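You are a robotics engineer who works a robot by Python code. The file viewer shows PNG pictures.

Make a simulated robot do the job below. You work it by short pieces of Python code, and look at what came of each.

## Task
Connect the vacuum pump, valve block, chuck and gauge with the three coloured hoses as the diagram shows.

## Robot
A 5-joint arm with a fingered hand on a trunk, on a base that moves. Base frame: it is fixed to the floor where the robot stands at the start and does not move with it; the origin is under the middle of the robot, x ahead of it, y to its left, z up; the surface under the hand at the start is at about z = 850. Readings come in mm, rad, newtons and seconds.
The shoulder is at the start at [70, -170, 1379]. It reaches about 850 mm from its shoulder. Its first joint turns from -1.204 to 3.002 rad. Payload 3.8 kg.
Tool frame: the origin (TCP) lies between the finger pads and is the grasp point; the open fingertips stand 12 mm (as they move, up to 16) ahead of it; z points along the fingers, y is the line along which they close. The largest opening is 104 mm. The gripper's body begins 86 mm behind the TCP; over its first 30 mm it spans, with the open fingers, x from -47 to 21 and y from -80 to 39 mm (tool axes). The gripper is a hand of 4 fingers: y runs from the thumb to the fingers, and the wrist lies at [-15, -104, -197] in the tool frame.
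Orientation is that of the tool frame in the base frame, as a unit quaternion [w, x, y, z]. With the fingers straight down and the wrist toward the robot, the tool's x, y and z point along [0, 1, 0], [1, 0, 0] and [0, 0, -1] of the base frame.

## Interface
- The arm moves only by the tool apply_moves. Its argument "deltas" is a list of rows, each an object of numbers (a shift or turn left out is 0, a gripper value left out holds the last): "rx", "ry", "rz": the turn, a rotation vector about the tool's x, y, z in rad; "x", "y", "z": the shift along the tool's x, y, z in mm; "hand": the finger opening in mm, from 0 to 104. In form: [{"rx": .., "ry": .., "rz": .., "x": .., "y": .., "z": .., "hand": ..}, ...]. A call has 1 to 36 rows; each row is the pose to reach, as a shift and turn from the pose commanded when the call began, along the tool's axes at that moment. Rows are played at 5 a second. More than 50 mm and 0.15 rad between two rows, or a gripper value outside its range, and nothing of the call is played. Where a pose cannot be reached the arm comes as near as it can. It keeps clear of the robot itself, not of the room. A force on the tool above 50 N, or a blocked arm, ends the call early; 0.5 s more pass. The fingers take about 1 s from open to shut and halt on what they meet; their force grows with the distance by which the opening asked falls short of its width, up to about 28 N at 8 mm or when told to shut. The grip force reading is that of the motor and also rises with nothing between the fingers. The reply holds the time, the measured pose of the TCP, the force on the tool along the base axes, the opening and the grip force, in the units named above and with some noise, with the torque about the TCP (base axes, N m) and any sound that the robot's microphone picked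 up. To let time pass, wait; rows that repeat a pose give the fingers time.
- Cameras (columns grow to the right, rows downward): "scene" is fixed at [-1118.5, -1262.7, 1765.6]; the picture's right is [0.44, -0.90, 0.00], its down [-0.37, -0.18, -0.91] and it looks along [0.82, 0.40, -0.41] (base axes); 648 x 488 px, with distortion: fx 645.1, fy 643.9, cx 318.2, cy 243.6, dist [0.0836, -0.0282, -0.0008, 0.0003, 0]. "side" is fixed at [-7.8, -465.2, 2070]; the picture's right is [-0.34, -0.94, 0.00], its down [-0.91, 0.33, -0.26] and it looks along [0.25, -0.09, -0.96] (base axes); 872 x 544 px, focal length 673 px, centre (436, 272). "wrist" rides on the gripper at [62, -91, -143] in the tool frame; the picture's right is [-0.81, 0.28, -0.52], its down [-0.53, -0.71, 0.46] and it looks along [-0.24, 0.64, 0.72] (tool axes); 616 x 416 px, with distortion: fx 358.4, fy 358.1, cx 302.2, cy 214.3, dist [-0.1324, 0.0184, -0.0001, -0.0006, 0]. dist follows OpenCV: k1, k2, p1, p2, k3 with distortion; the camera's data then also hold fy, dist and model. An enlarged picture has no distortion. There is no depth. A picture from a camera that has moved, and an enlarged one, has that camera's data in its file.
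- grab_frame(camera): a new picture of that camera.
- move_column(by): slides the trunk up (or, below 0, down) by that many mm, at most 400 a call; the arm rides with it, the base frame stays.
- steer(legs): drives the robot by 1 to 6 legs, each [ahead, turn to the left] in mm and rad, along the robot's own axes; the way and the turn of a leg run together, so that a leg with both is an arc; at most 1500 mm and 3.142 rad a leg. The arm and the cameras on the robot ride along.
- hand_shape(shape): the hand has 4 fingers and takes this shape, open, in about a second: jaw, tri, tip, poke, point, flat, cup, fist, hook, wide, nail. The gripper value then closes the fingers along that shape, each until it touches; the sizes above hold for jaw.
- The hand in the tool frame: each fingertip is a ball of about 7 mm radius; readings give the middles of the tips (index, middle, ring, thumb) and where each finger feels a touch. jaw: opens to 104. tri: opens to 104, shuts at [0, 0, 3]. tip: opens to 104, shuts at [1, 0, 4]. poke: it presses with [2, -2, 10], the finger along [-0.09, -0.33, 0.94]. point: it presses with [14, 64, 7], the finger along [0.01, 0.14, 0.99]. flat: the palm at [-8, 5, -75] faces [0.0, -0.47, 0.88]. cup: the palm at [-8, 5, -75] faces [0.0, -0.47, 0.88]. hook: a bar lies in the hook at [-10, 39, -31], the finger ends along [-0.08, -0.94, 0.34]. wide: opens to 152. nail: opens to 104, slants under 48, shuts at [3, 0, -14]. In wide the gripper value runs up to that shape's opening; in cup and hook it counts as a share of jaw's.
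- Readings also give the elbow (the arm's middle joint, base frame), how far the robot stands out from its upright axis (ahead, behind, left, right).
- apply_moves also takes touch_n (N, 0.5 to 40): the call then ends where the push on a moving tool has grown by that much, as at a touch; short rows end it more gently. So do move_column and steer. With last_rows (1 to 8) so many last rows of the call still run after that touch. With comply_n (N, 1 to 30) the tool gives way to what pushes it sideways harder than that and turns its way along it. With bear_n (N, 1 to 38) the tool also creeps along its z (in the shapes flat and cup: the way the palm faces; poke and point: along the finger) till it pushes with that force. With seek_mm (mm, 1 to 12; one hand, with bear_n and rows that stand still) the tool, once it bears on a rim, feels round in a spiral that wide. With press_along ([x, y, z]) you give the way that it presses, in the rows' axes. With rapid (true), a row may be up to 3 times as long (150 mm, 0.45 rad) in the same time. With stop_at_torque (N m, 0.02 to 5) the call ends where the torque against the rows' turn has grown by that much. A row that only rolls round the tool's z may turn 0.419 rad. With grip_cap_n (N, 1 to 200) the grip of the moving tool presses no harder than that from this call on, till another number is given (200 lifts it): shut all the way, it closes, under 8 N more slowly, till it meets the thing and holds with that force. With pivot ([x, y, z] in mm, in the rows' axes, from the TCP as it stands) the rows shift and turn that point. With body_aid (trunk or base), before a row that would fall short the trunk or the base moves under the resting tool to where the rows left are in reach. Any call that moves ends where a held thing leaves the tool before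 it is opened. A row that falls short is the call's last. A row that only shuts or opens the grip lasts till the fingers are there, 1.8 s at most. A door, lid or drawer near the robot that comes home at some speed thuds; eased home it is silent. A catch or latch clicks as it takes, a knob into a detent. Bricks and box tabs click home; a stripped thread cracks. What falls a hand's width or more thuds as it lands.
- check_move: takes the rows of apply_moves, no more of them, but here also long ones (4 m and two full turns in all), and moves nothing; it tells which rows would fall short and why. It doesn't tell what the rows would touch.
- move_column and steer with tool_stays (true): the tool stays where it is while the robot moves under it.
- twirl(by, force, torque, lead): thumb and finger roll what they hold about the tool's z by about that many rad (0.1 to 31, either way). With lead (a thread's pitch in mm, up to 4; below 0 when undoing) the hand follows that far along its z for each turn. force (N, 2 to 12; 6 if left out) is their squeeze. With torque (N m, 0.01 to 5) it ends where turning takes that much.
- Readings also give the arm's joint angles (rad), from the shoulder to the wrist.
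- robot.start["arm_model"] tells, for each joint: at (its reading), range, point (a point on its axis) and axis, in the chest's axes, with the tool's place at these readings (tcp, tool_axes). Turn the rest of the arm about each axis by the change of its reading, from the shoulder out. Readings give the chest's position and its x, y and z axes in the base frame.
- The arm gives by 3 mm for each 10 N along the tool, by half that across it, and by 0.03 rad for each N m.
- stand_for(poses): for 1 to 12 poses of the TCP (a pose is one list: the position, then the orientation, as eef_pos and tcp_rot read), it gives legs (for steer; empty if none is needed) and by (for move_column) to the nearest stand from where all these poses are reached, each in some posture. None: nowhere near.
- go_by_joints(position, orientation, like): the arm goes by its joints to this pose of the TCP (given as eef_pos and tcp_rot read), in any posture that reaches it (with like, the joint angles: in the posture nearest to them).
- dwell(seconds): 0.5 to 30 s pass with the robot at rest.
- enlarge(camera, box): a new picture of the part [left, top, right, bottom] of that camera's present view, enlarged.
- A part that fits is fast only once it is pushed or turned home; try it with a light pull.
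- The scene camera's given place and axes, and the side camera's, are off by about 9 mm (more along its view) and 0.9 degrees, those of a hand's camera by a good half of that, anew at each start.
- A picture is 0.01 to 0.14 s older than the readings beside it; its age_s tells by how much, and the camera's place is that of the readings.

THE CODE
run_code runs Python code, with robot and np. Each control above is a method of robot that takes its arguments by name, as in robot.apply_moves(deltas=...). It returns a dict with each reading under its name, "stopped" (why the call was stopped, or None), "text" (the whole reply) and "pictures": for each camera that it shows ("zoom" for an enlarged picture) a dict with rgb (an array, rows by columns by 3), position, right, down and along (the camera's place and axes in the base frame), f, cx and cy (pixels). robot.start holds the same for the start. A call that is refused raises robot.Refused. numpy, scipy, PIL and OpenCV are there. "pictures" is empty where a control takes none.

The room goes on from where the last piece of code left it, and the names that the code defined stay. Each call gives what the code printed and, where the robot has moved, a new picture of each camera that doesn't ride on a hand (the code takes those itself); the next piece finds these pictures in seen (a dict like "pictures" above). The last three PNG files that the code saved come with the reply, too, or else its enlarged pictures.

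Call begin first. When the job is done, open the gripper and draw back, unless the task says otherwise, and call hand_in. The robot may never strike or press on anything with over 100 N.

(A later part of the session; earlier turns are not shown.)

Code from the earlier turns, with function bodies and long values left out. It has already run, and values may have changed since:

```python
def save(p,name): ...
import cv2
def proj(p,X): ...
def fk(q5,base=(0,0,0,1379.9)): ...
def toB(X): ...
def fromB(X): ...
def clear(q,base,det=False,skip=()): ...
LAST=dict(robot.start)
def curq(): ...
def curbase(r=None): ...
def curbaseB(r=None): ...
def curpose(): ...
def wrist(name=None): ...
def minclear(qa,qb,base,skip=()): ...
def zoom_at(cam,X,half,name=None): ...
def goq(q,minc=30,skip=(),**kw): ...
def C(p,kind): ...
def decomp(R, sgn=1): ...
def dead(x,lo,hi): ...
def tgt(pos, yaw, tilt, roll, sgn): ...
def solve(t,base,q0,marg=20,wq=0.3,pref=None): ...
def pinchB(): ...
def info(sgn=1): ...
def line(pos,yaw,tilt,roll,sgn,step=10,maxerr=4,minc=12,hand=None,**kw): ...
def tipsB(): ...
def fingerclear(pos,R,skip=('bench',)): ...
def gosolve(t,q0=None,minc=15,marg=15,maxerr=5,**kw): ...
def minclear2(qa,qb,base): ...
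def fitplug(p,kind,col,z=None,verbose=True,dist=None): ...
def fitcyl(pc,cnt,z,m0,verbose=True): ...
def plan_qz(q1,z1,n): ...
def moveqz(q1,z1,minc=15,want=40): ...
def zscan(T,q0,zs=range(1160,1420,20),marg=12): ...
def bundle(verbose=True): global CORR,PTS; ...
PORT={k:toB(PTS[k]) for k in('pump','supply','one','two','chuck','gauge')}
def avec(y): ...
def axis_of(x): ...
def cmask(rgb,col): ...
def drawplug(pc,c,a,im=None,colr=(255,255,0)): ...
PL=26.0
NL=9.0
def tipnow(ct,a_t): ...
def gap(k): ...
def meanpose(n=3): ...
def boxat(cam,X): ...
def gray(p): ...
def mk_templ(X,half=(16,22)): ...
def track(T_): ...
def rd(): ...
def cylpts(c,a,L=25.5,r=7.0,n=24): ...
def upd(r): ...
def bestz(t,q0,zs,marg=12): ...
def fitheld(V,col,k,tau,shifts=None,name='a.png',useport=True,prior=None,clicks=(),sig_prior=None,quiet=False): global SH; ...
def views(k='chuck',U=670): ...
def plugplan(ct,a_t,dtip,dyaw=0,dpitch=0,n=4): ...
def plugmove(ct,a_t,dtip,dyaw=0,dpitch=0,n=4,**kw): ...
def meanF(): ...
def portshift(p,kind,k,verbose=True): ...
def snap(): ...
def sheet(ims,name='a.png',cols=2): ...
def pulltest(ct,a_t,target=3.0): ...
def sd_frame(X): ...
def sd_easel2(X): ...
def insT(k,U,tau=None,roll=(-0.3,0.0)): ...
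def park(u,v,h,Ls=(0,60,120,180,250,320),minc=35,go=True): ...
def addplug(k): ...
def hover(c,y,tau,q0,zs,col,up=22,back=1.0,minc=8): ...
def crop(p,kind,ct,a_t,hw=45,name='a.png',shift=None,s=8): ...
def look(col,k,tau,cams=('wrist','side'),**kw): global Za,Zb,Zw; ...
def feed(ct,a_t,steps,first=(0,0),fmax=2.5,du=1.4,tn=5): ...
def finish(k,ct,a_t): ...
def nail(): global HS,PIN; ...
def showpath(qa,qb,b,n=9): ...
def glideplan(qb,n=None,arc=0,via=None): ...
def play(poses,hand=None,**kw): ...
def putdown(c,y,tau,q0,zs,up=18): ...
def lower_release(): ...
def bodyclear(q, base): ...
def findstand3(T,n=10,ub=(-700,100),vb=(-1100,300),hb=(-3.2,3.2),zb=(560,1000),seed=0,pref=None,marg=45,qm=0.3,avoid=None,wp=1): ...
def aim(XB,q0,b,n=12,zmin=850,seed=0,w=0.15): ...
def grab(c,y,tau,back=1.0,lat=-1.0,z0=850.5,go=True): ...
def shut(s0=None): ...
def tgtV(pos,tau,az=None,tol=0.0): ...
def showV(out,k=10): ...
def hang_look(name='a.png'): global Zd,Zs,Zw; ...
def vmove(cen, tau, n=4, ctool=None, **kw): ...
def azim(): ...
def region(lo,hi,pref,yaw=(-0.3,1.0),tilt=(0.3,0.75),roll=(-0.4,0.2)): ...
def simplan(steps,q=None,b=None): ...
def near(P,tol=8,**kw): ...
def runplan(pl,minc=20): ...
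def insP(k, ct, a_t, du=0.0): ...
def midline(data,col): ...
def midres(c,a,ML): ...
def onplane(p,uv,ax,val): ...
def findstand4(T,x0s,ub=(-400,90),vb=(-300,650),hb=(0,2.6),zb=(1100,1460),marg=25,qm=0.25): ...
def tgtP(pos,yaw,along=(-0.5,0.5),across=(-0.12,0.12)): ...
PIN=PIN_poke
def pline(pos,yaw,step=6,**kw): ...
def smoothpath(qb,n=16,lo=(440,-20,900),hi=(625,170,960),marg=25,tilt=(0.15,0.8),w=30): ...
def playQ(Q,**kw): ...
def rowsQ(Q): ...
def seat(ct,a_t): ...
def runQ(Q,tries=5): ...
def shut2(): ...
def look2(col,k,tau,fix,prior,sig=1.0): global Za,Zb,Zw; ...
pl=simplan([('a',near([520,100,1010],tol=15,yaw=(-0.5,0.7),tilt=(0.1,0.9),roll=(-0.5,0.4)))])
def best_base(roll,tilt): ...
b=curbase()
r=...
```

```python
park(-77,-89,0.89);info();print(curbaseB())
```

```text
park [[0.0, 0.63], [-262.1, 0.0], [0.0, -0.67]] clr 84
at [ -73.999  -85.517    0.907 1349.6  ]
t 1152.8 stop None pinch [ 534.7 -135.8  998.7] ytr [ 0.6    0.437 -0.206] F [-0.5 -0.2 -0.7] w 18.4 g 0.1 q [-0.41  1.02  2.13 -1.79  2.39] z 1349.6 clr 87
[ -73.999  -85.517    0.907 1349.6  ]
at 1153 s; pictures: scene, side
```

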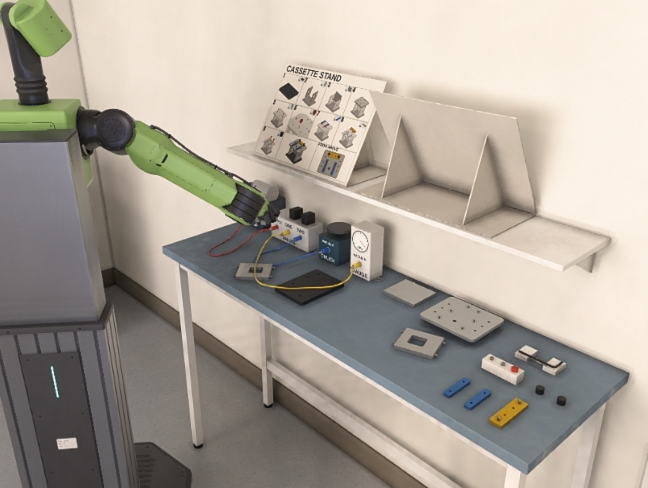

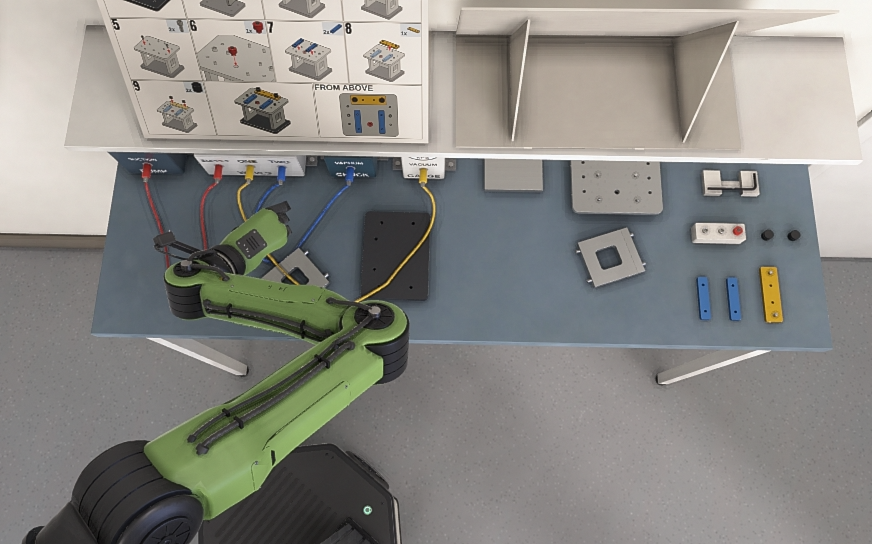

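```python
b=curbase();v2=PORT['two'][1]
for P in ([662,v2,895],[657,v2,908],[650,v2,922],[635,v2,935]):
    for (tl,rl) in ((0.5,(0.1,0.25)),((0.42,0.55),0.18)):
        q,e=solve(tgt(np.array(P,float),0.0,tl,rl,1),b,np.array([0.22,0.7,1.19,-1.5,2.5]),marg=20)
        p,R,_=fk(q,b);print(P,q.round(2),round(e,1),np.round(decomp(R),2),{k:v for k,v in clear(q,b,det=True).items() if v[0]<40})
```

```text
[662, np.float64(-128.45222364341126), 895] [ 0.21  0.7   1.2  -1.53  2.48] 0.0 [-0.    0.5   0.13] {'bench': (32, 10), 'valve': (12, 10), 'knobs': (32, 15), 'chuck': (35, 12), 'plug_two': (5, 10), 'plug_one': (1, 14)}
[662, np.float64(-128.45222364341126), 895] [ 0.18  0.71  1.23 -1.49  2.56] 2.8 [-0.    0.56  0.17] {'bench': (31, 10), 'valve': (11, 10), 'knobs': (34, 15), 'chuck': (36, 12), 'plug_two': (4, 10), 'plug_one': (1, 14)}
[657, np.float64(-128.45222364341126), 908] [ 0.2   0.72  1.26 -1.59  2.48] 0.0 [-0.    0.5   0.11] {'shelf': (31, 9), 'valve': (17, 10), 'knobs': (34, 14), 'chuck': (38, 12), 'plug_two': (5, 10), 'plug_one': (8, 14)}
[657, np.float64(-128.45222364341126), 908] [ 0.16  0.72  1.29 -1.54  2.56] 5.2 [-0.01  0.57  0.15] {'valve': (16, 10), 'knobs': (34, 14), 'plug_two': (3, 10), 'plug_one': (7, 14)}
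[650, np.float64(-128.45222364341126), 922] [ 0.18  0.73  1.33 -1.65  2.49] 1.6 [-0.    0.5   0.09] {'shelf': (25, 9), 'valve': (24, 10), 'knobs': (37, 14), 'plug_two': (13, 10), 'plug_one': (19, 14)}
[650, np.float64(-128.45222364341126), 922] [ 0.14  0.73  1.36 -1.6   2.58] 7.8 [-0.01  0.57  0.14] {'shelf': (35, 9), 'valve': (23, 10), 'knobs': (36, 14), 'plug_two': (9, 10), 'plug_one': (18, 14)}
[635, np.float64(-128.45222364341126), 935] [ 0.14  0.74  1.43 -1.73  2.51] 4.9 [-0.01  0.51  0.08] {'shelf': (29, 9), 'valve': (38, 10), 'plug_two': (25, 10), 'plug_one': (31, 14)}
[635, np.float64(-128.45222364341126), 935] [ 0.1   0.74  1.46 -1.68  2.6 ] 10.7 [-0.01  0.58  0.13] {'shelf': (33, 21), 'valve': (38, 10), 'plug_two': (22, 10), 'plug_one': (31, 14)}
at 1153 s; pictures: none, as the robot has not moved
```

```python
q1,e=solve(tgt(np.array([590,v2,965.]),(0,0.25),(0.45,0.55),(-0.15,0.2),1),b,np.array([0.0,0.8,1.65,-1.8,2.5]),marg=30);print(q1,e,minclear(curq(),q1,b))
r=goq(q1,minc=25);info()
r=line([635,v2,935],0.0,(0.48,0.54),(0.0,0.2),1,step=8,minc=20,touch_n=5)
w=wrist('a.png');s=snap();save(s,'b.png')
```

```text
[-0.13   0.843  1.8   -1.762  2.485] 0.08181454951534306 29.010226166048753
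t 1154.1 stop None pinch [ 588.6 -128.7  965.8] ytr [ 0.25   0.549 -0.027] F [0.3 0.9 0.1] w 18.4 g 0.1 q [-0.13  0.84  1.81 -1.77  2.49] z 1349.6 clr 31
plan n 7 err 0.0 clr 22 dq 0.05 end ytr [0.    0.54  0.081] q [ 0.11  0.75  1.46 -1.71  2.54]
t 1157.4 stop None pinch [ 636.4 -127.9  932.5] ytr [0.003 0.539 0.086] F [-0.4  0.2 -0.1] w 18.4 g 0.1 q [ 0.11  0.74  1.45 -1.71  2.54] z 1349.6 clr 34
at 1157 s; pictures: scene, side, a.png, b.png
```

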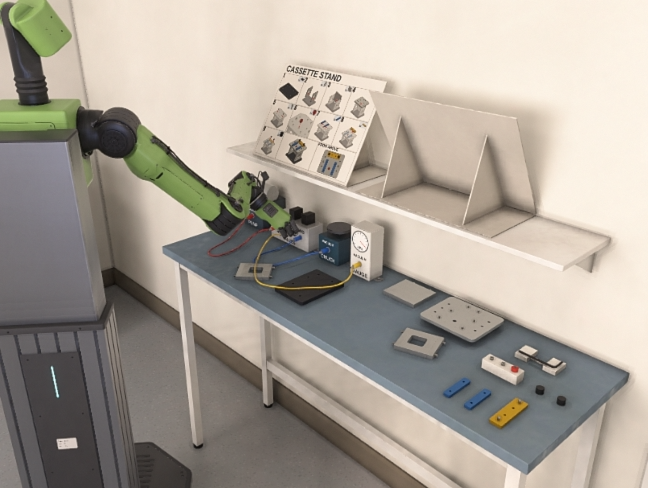

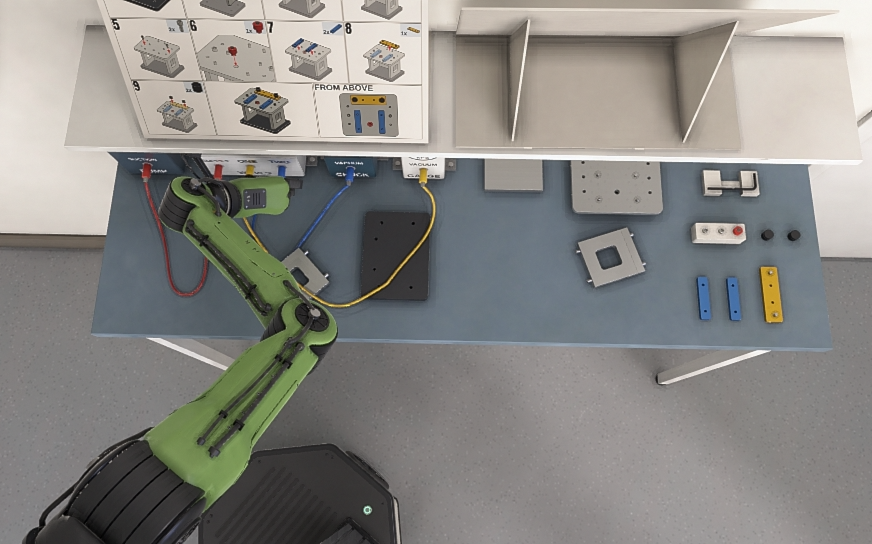

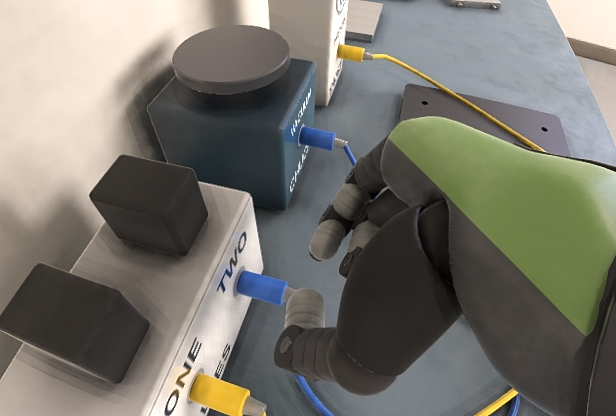

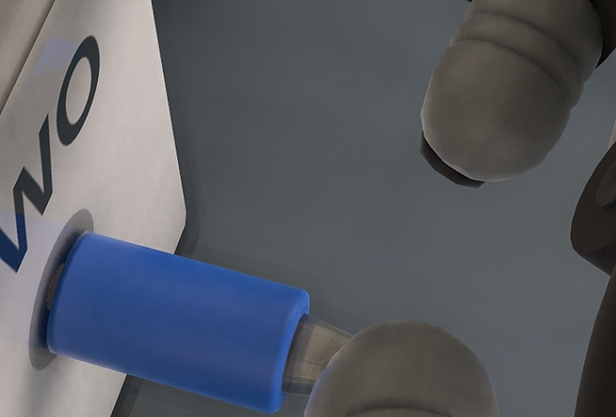

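```python
print(PL,NL)
r=line([652,v2,918],0.0,(0.48,0.55),(0.05,0.2),1,step=5,minc=15,touch_n=4)
def cmp(k='two',gap=1.2):
    Zw,Zb,Za,w=views(k);c=fromB(PORT[k]-[PL/2+gap,0,0]);a=fromB([1,0,0]);ims=[]
    for Z,kind in ((Zw,'wrist'),(Za,'side'),(Zb,'scene')):
        pc=C(Z,kind);pc['rgb']=Z['rgb'];im=drawplug(pc,c,a).copy()
        p,R=curpose()
        for t in (LAST['fingertips'][0],LAST['fingertips'][3]):
            X=p+R@np.array(t);u=proj(pc,X)[0];rr=7*pc['f']/((X-pc['position'])@pc['along']);cv2.circle(im,(int(u[0]),int(u[1])),int(rr),(255,0,255),1)
        ims.append(im)
    ims.append(w['rgb']);sheet(ims)
cmp()
```

```text
26.0 9.0
plan n 5 err 0.0 clr 33 dq 0.03 end ytr [0.   0.55 0.12] q [ 0.15  0.73  1.34 -1.61  2.54]
t 1158.8 stop None pinch [ 652.3 -126.8  917.7] ytr [0.002 0.549 0.122] F [ 0.4 -0.3  0. ] w 18.4 g 0.0 q [ 0.15  0.73  1.35 -1.61  2.54] z 1349.5 clr 34
at 1159 s; pictures: scene, side, a.png
```

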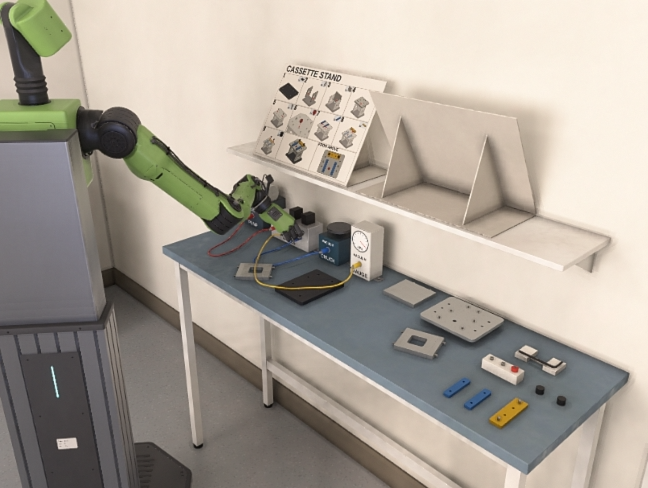

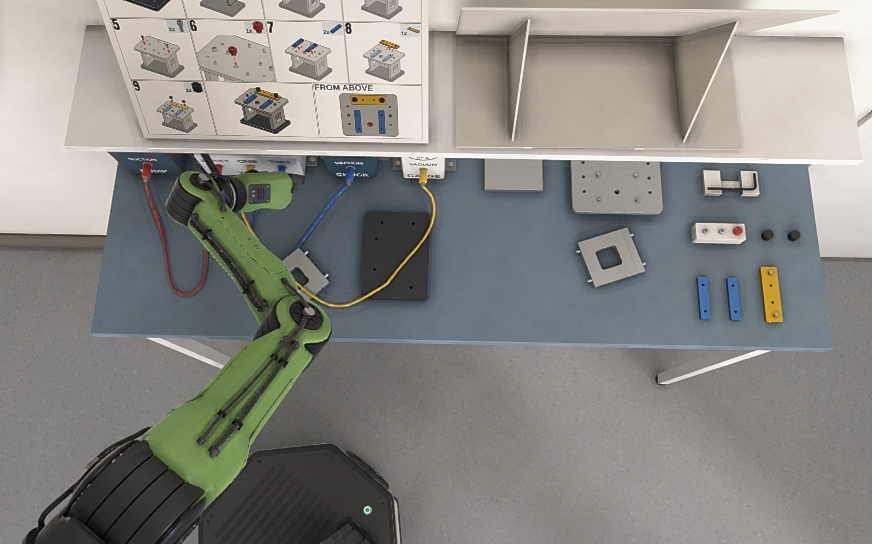

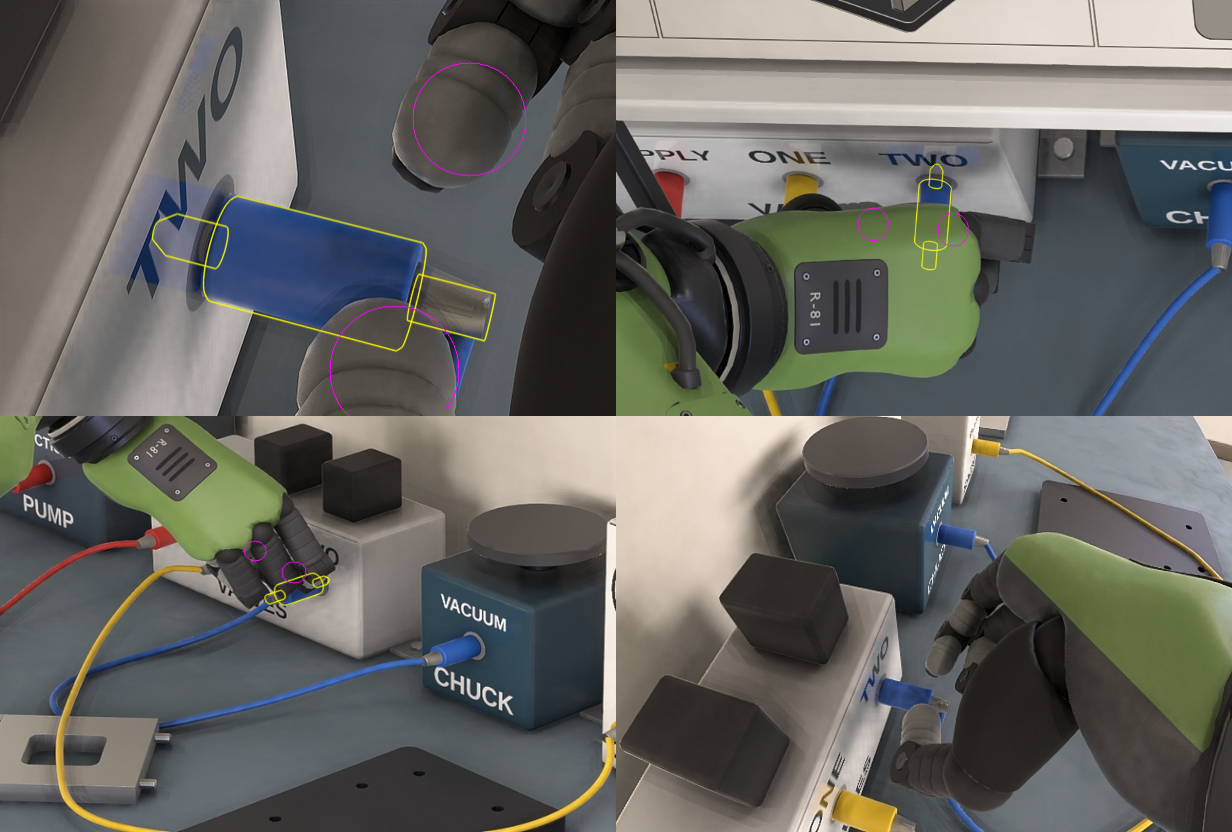

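```python
upd(robot.apply_moves(deltas=[{'hand':22}]))
r=line([658,v2-1.0,906],0.0,(0.48,0.56),(0.1,0.2),1,step=3,minc=15,touch_n=2)
s1=snap();print(LAST['touch'])
if not r['stopped']:
    r=line([662,v2-1.0,895],0.0,(0.48,0.56),(0.12,0.2),1,step=3,minc=15,touch_n=2)
print(meanF(),LAST['touch'],tipsB().round(1))
cmp()
```

```text
plan n 5 err 0.0 clr 34 dq 0.02 end ytr [0.    0.554 0.14 ] q [ 0.16  0.72  1.29 -1.55  2.55]
t 1161.3 stop None pinch [ 657.8 -131.8  906.1] ytr [-0.001  0.554  0.136] F [0.5 0.5 0.6] w 22.2 g 0.0 q [ 0.16  0.72  1.29 -1.55  2.55] z 1349.6 clr 40
None
plan n 5 err 0.0 clr 28 dq 0.01 end ytr [0.   0.56 0.16] q [ 0.17  0.71  1.24 -1.49  2.56]
t 1163.0 stop None pinch [ 663.1 -127.6  896.3] ytr [-0.002  0.562  0.163] F [ 0.1 -0.4  0.7] w 22.2 g 0.1 q [ 0.17  0.71  1.25 -1.5   2.56] z 1349.6 clr 29
[0.089 0.131 0.42 ] [None, [-12.5, 3.4, -24.0], None, None] [[ 662.6 -145.3  893.3]
 [ 662.6 -109.3  899.1]]
at 1164 s; pictures: scene, side, a.png
```

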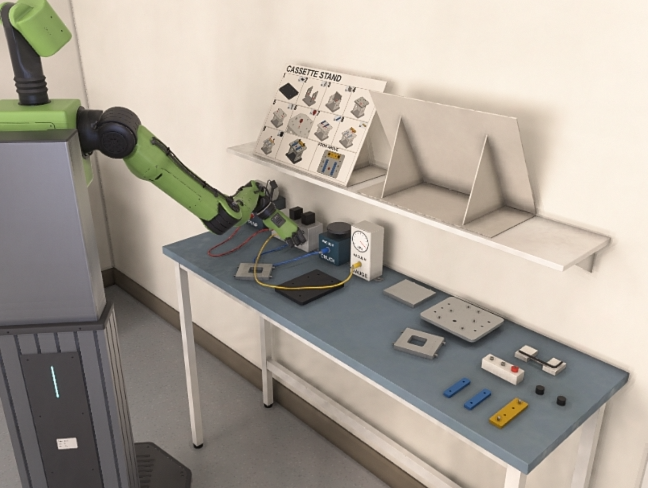

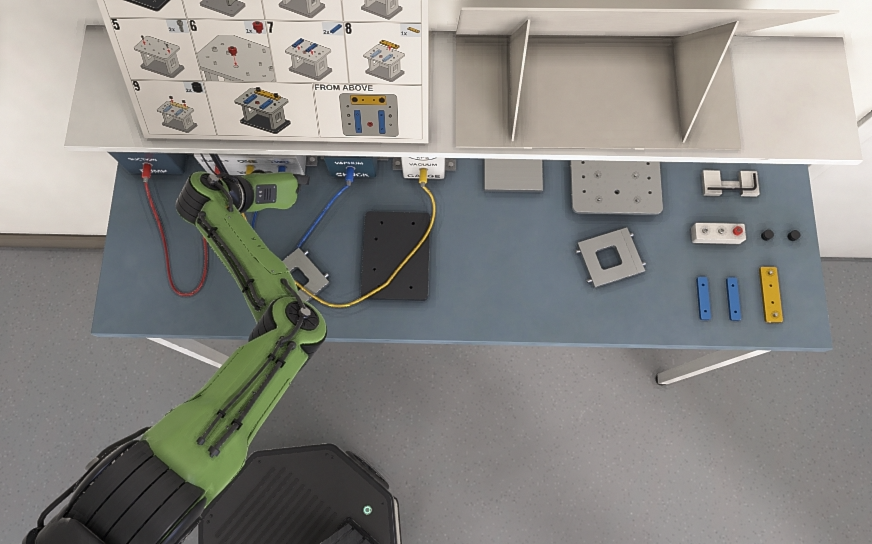

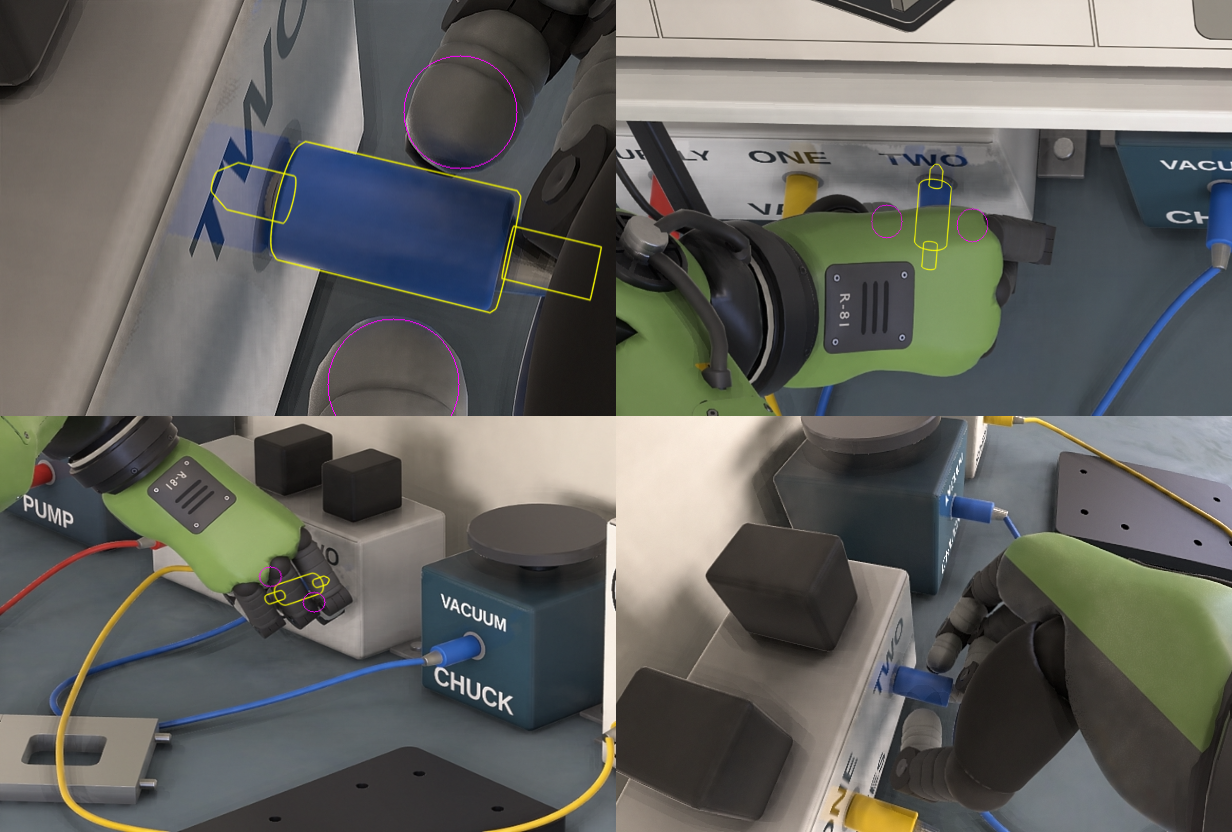

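```python
upd(robot.apply_moves(deltas=[{'hand':0}],grip_cap_n=6));upd(robot.dwell(seconds=0.8));print(meanF().round(1),LAST['gripper_width'],LAST['grip_force'],LAST['touch'])
ims=[snap()]
for cap in (14,24):
    upd(robot.apply_moves(deltas=[{'hand':0}]*4,grip_cap_n=cap));print(meanF().round(1),LAST['gripper_width'],LAST['grip_force'],LAST['touch']);ims.append(snap())
p,R=curpose();ct=R.T@(fromB(PORT['two']-[PL/2+1.2,0,0])-p);a_t=R.T@fromB([1,0,0]);print(ct,a_t)
sheet(ims)
```

```text
[-0.4 -0.8  0. ] 11.4 4.4 [[2.9, 9.2, -12.6], None, None, [2.3, -6.0, -14.0]]
[ 0.4 -1.8 -0.1] 10.2 14.5 [[4.0, 7.7, -10.9], None, None, [2.3, -4.6, -13.6]]
[ 0.2 -1.2 -0. ] 9.5 24.1 [[2.8, 8.5, -10.9], None, None, [2.4, -4.7, -12.4]]
[  6.066   0.446 -10.45 ] [ 0.846 -0.003  0.533]
at 1170 s; pictures: scene, side, a.png
```

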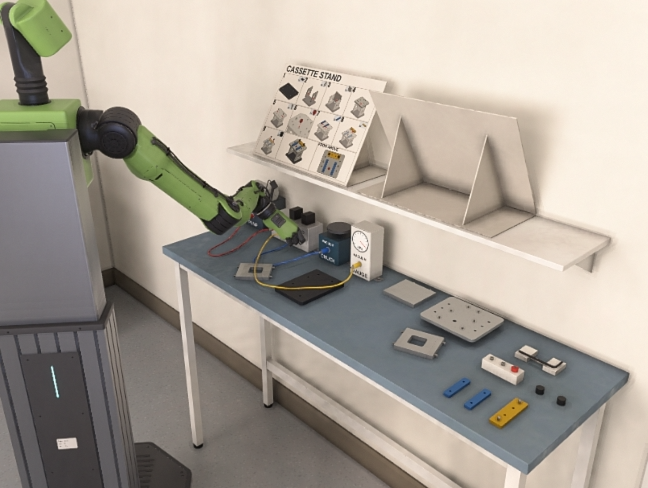

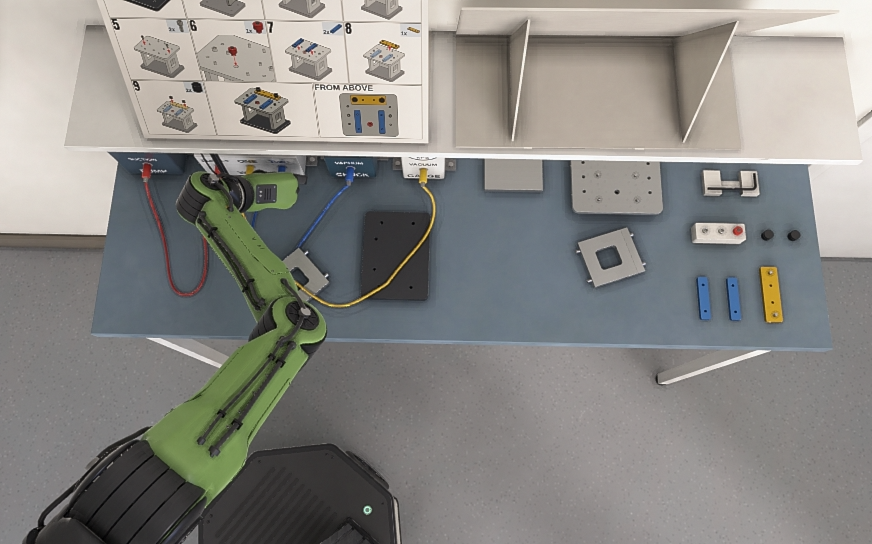

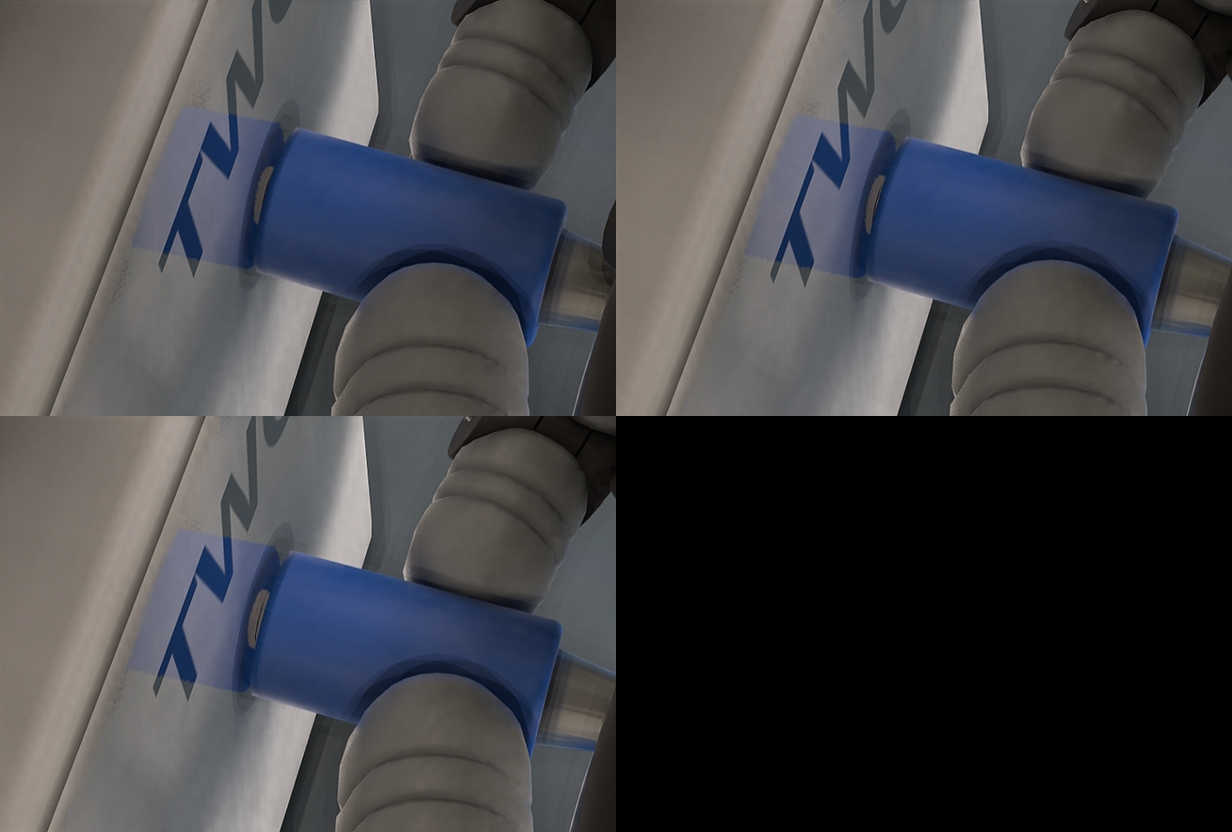

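```python
ims=[];F=meanF()
for i in range(9):
    lat=np.clip(0.3*dead(F[1:],-0.4,0.4),-0.6,0.6)
    plugmove(ct,a_t,[1.5,lat[0],lat[1]],n=2,touch_n=7);F=meanF();print('  F',F.round(2),LAST['gripper_width']);ims.append(snap())
    if F[0]<-13: break
sheet(ims[-4:])
```

```text
asked [ 1.5 -0.4  0. ] read [ 0.14 -0.32  0.02] F [-4.  -0.4  0.5] g 24.7 stop None []
  F [-3.19 -0.09 -0.37] 9.4
asked [1.5 0.  0. ] read [ 0.55 -0.86 -1.  ] F [-3.3 -0.6  0.7] g 23.9 stop None []
  F [-5.5   0.85  0.25] 9.2
asked [1.5  0.14 0.  ] read [ 0.54 -0.28  0.04] F [-7.6 -0.3  0.2] g 23.9 stop None []
  F [-7.47 -0.19 -0.34] 9.2
asked [1.5 0.  0. ] read [ 0.13 -0.07  0.09] F [-9.9 -0.5 -0.9] g 23.7 stop None []
  F [-8.09  0.47 -0.14] 9.1
asked [1.5  0.02 0.  ] read [ 0.41  0.05 -0.1 ] F [-10.5  -0.3   0.1] g 24.3 stop None []
  F [-10.01   0.24   0.07] 9.8
asked [1.5 0.  0. ] read [ 0.24 -0.06 -0.25] F [-12.7   0.4  -0.7] g 24.3 stop None []
  F [-13.44   0.58   0.01] 9.6
at 1178 s; pictures: scene, side, a.png
```

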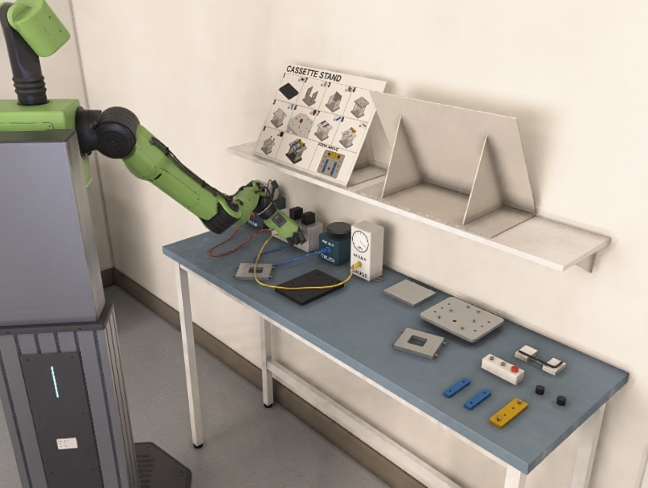

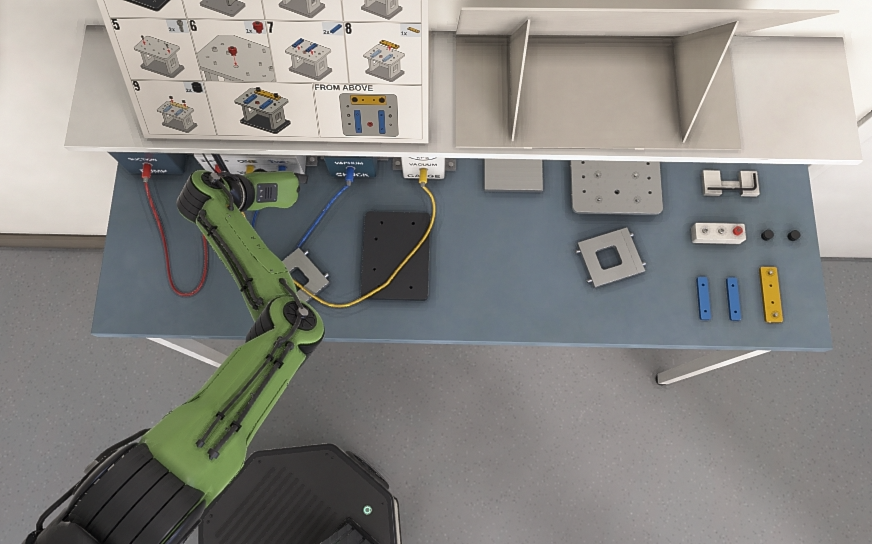

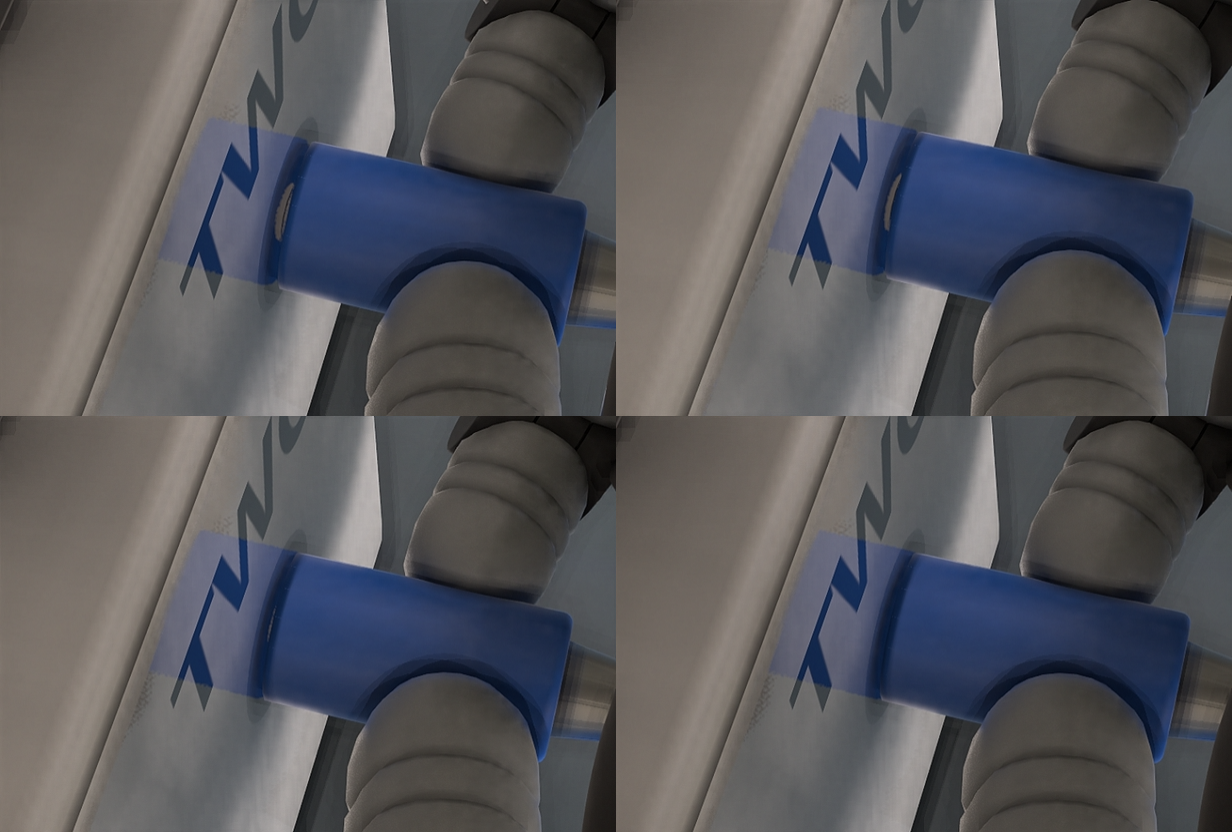

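```python
ims=[pulltest(ct,a_t,target=2.5)]
for i in range(5):
    F=meanF()
    if F[0]<-8: break
    plugmove(ct,a_t,[2.0,0.25*F[1],0.25*F[2]],n=2,touch_n=8)
print('home',F.round(2));ims.append(snap())
plugmove(ct,a_t,[0.42*F[0],0.25*F[1],0.25*F[2]],n=2);print(meanF().round(2));ims.append(snap());sheet(ims)
```

```text
F [-13.32   0.18  -0.17]
asked [-1.8  0.   0. ] read [-0.12 -0.1   0.04] F [-8.6  0.6 -0.1] g 23.5 stop None []
F [-9.49  1.06 -0.28]
asked [-1.8  0.   0. ] read [-0.14  0.37  0.2 ] F [-7.3  0.7 -0.4] g 24.3 stop None []
F [-6.34 -0.4   0.06]
asked [-1.8  0.   0. ] read [-1.1   0.61 -0.83] F [-5.5  0.8  1. ] g 23.9 stop None []
F [-4.74  0.58  0.07]
asked [-1.8  0.   0. ] read [-0.37  0.07 -0.06] F [-2.8  0.8  0.5] g 23.9 stop None []
F [-2.07  1.12 -0.25]
asked [-1.  0.  0.] read [-0.04  0.09  0.1 ] F [-0.4  1.1 -0.5] g 23.9 stop None []
F [-2.18  0.78  0.16]
asked [-1.  0.  0.] read [-0.11  0.23 -0.01] F [3.1 0.1 0.6] g 24.0 stop None []
F [ 1.73 -0.63  0.82]
asked [-1.  0.  0.] read [-0.46  0.36  0.2 ] F [ 3.4 -1.8  0.3] g 24.1 stop None []
F [ 4.06 -1.55  0.25]
asked [1.83 0.   0.  ] read [ 0.03 -0.14 -0.01] F [ 1.6 -0.2 -0.1] g 23.9 stop None []
F [ 0.35 -0.7   0.55]
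asked [ 2.   -0.15 -0.04] read [ 1.19 -0.19  0.52] F [-2.5 -0.5  0. ] g 23.9 stop None []
asked [ 2.   -0.19 -0.  ] read [ 0.35 -0.12  0.09] F [-7.4  0.   0.3] g 24.8 stop None []
asked [ 2.   -0.1   0.12] read [-0.86 -1.04 -0.09] F [-10.2  -0.5   1.2] g 23.9 stop None []
home [-9.76 -0.52 -0.04]
asked [-4.1  -0.13 -0.01] read [-0.07  0.02  0.25] F [-4.4  0.1  0.4] g 24.5 stop None []
[-4.07 -0.32  0.01]
at 1194 s; pictures: scene, side, a.png
```

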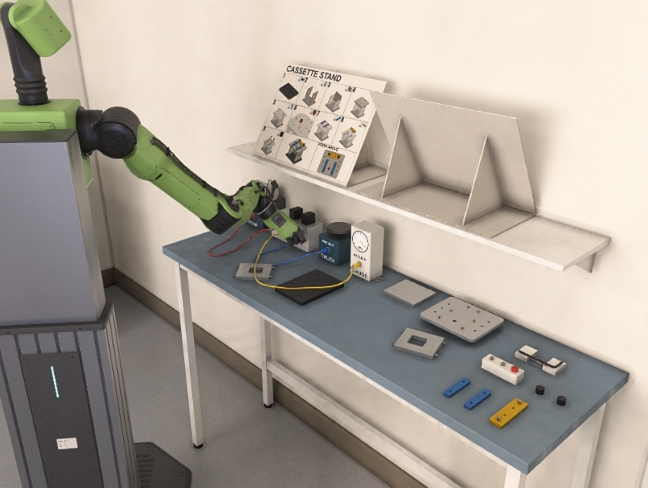

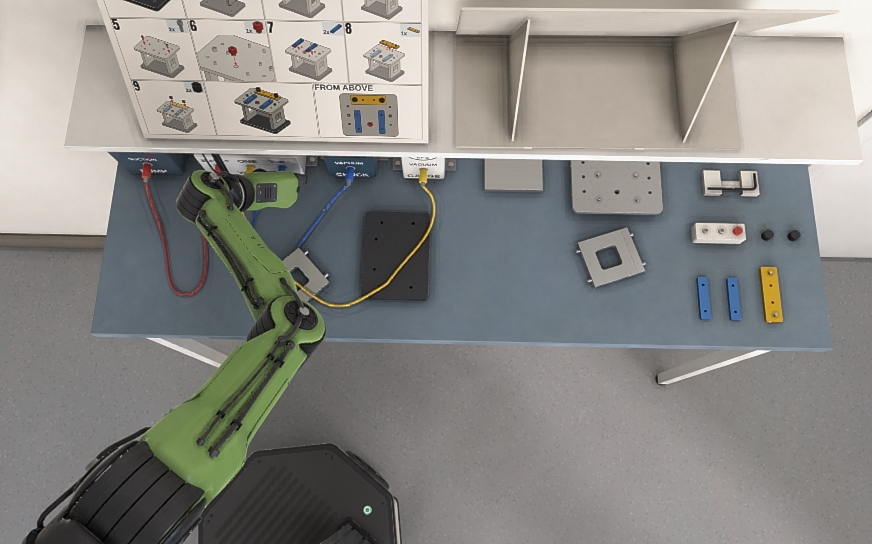

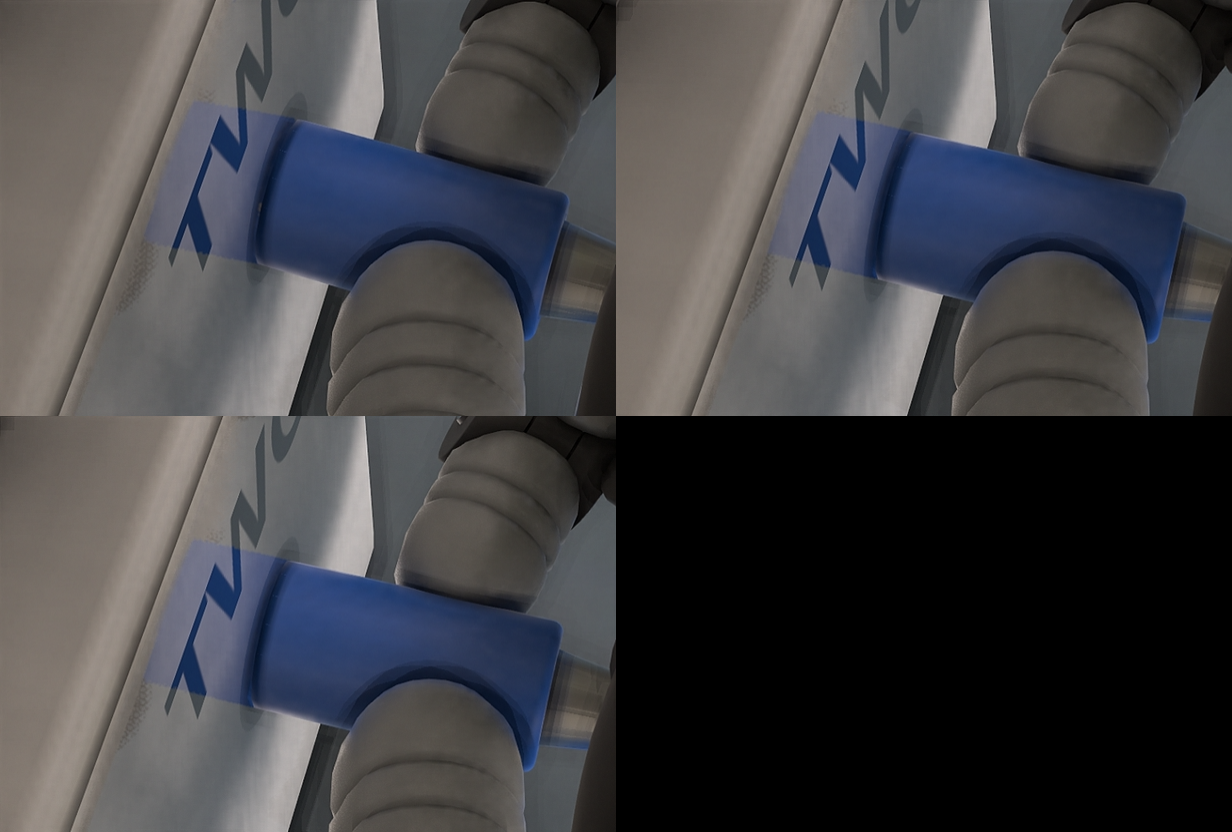

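```python
plugmove(ct,a_t,[-1.8,0,0],n=2);print(meanF().round(2))
r=upd(robot.apply_moves(deltas=[{'hand':13},{'hand':19}]));info();ims=[snap()]
p0=pinchB();rg=((-0.05,0.05),(0.48,0.58),(0.05,0.2))
r=line(p0+[-3,0,9],*rg,1,step=3,minc=12,touch_n=4);ims.append(snap())
if not r['stopped']:
    r=line([650,v2,920],*rg,1,step=5,minc=12,touch_n=4);ims.append(snap())
if not r['stopped']:
    r=line([635,v2,935],(-0.05,0.05),(0.48,0.58),(0.0,0.2),1,step=6,minc=15,touch_n=5);ims.append(wrist())
sheet(ims)
```

```text
asked [-1.8  0.   0. ] read [-0.14  0.02  0.  ] F [-0.3 -1.9 -0.1] g 23.4 stop None []
[ 0.7  -1.16  0.55]
t 1196.6 stop None pinch [ 663.8 -127.9  897.1] ytr [-0.004  0.56   0.162] F [0.9 0.  0.5] w 19.8 g 0.1 q [ 0.17  0.71  1.24 -1.5   2.56] z 1350.5 clr 29
plan n 4 err 0.0 clr 30 dq 0.01 end ytr [-0.008  0.563  0.155] q [ 0.17  0.72  1.28 -1.53  2.56]
t 1197.8 stop None pinch [ 660.5 -127.9  906.2] ytr [-0.004  0.57   0.153] F [-0.7  0.7  0.3] w 20.1 g 0.1 q [ 0.16  0.72  1.29 -1.53  2.56] z 1350.6 clr 38
plan n 4 err 0.0 clr 33 dq 0.02 end ytr [-0.017  0.559  0.128] q [ 0.14  0.73  1.36 -1.62  2.56]
t 1199.0 stop None pinch [ 650.7 -129.1  918.3] ytr [-0.017  0.558  0.125] F [-0.8  0.   0.3] w 20.1 g 0.0 q [ 0.14  0.73  1.35 -1.61  2.56] z 1350.6 clr 35
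plan n 4 err 0.0 clr 31 dq 0.03 end ytr [-0.031  0.543  0.094] q [ 0.12  0.74  1.44 -1.72  2.56]
t 1201.0 stop None pinch [ 635.3 -127.8  935. ] ytr [-0.036  0.544  0.091] F [0.1 1.  0.6] w 20.1 g 0.0 q [ 0.12  0.74  1.45 -1.73  2.57] z 1350.5 clr 32
at 1201 s; pictures: scene, side, a.png
```

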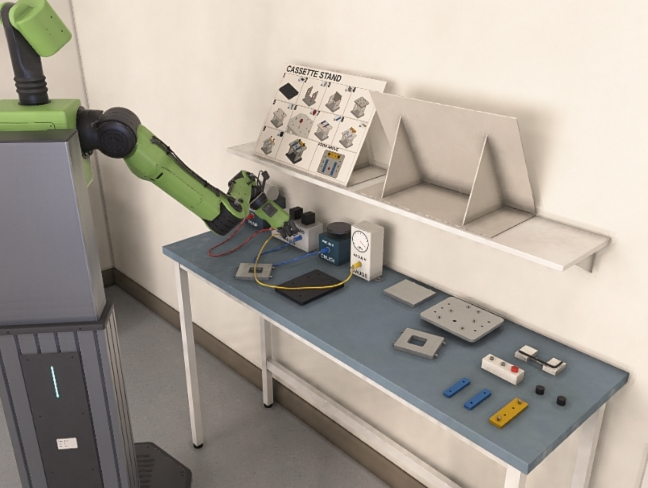

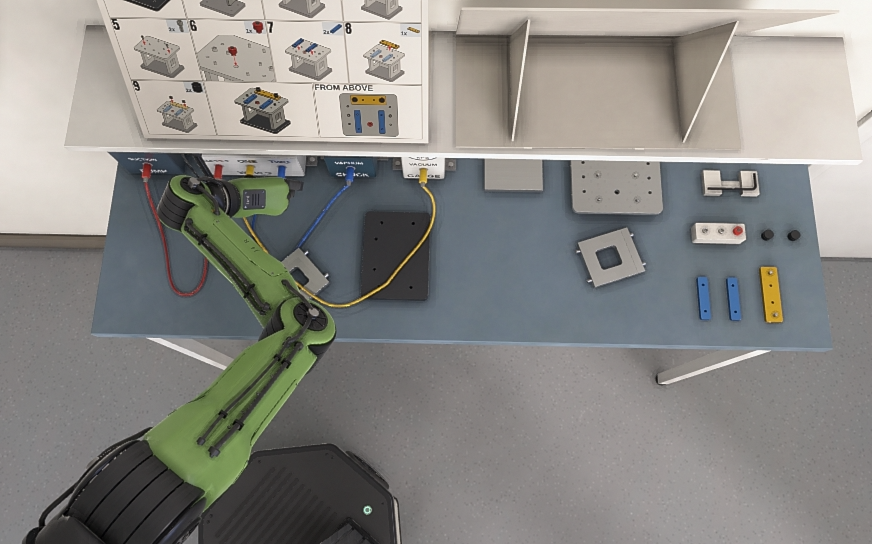

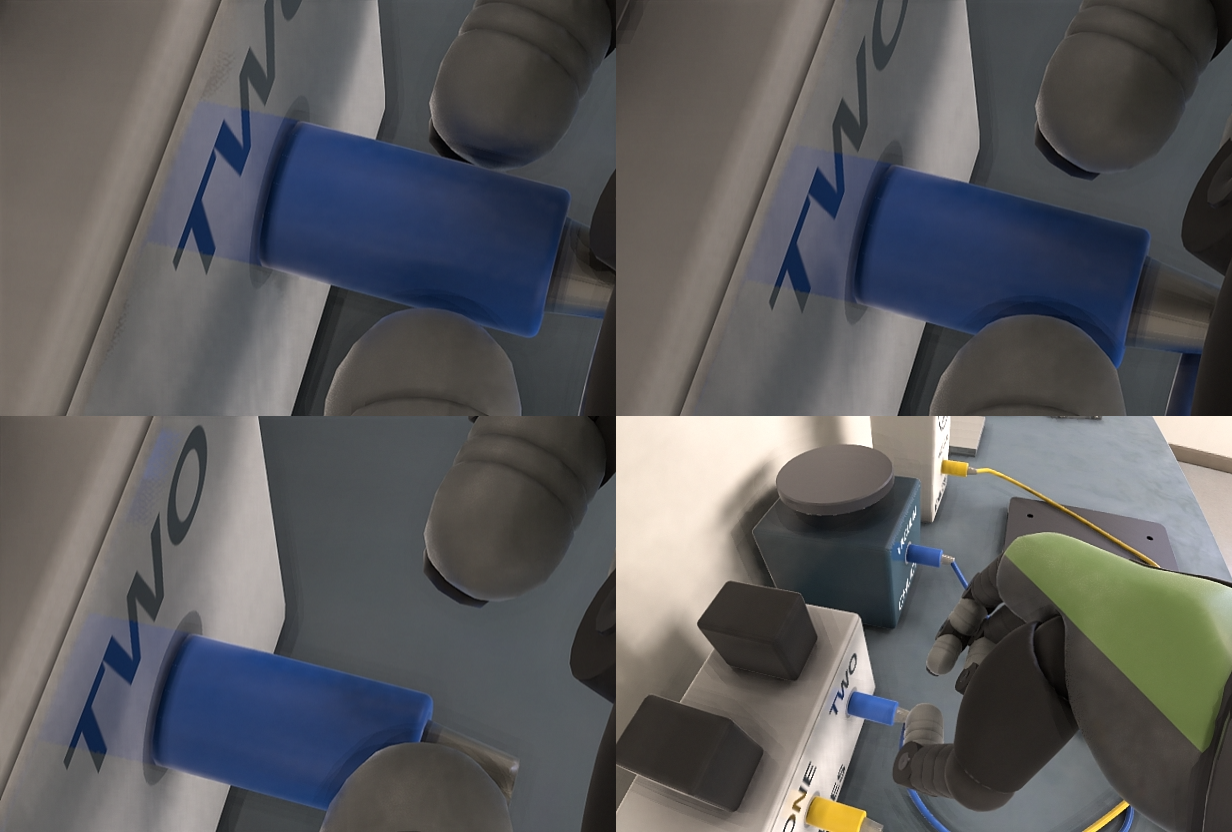

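```python
ims=[]
for k,hf in (('one',52),('two',52),('chuck',52),('gauge',52)):
    Z=zoom_at('wrist',fromB(PORT[k]-[10,0,0]),hf);im=Z['rgb']
    ims.append(np.clip((im/255.)**0.8*255,0,255).astype(np.uint8))
sheet(ims)
```

```text
at 1201 s; pictures: a.png
```

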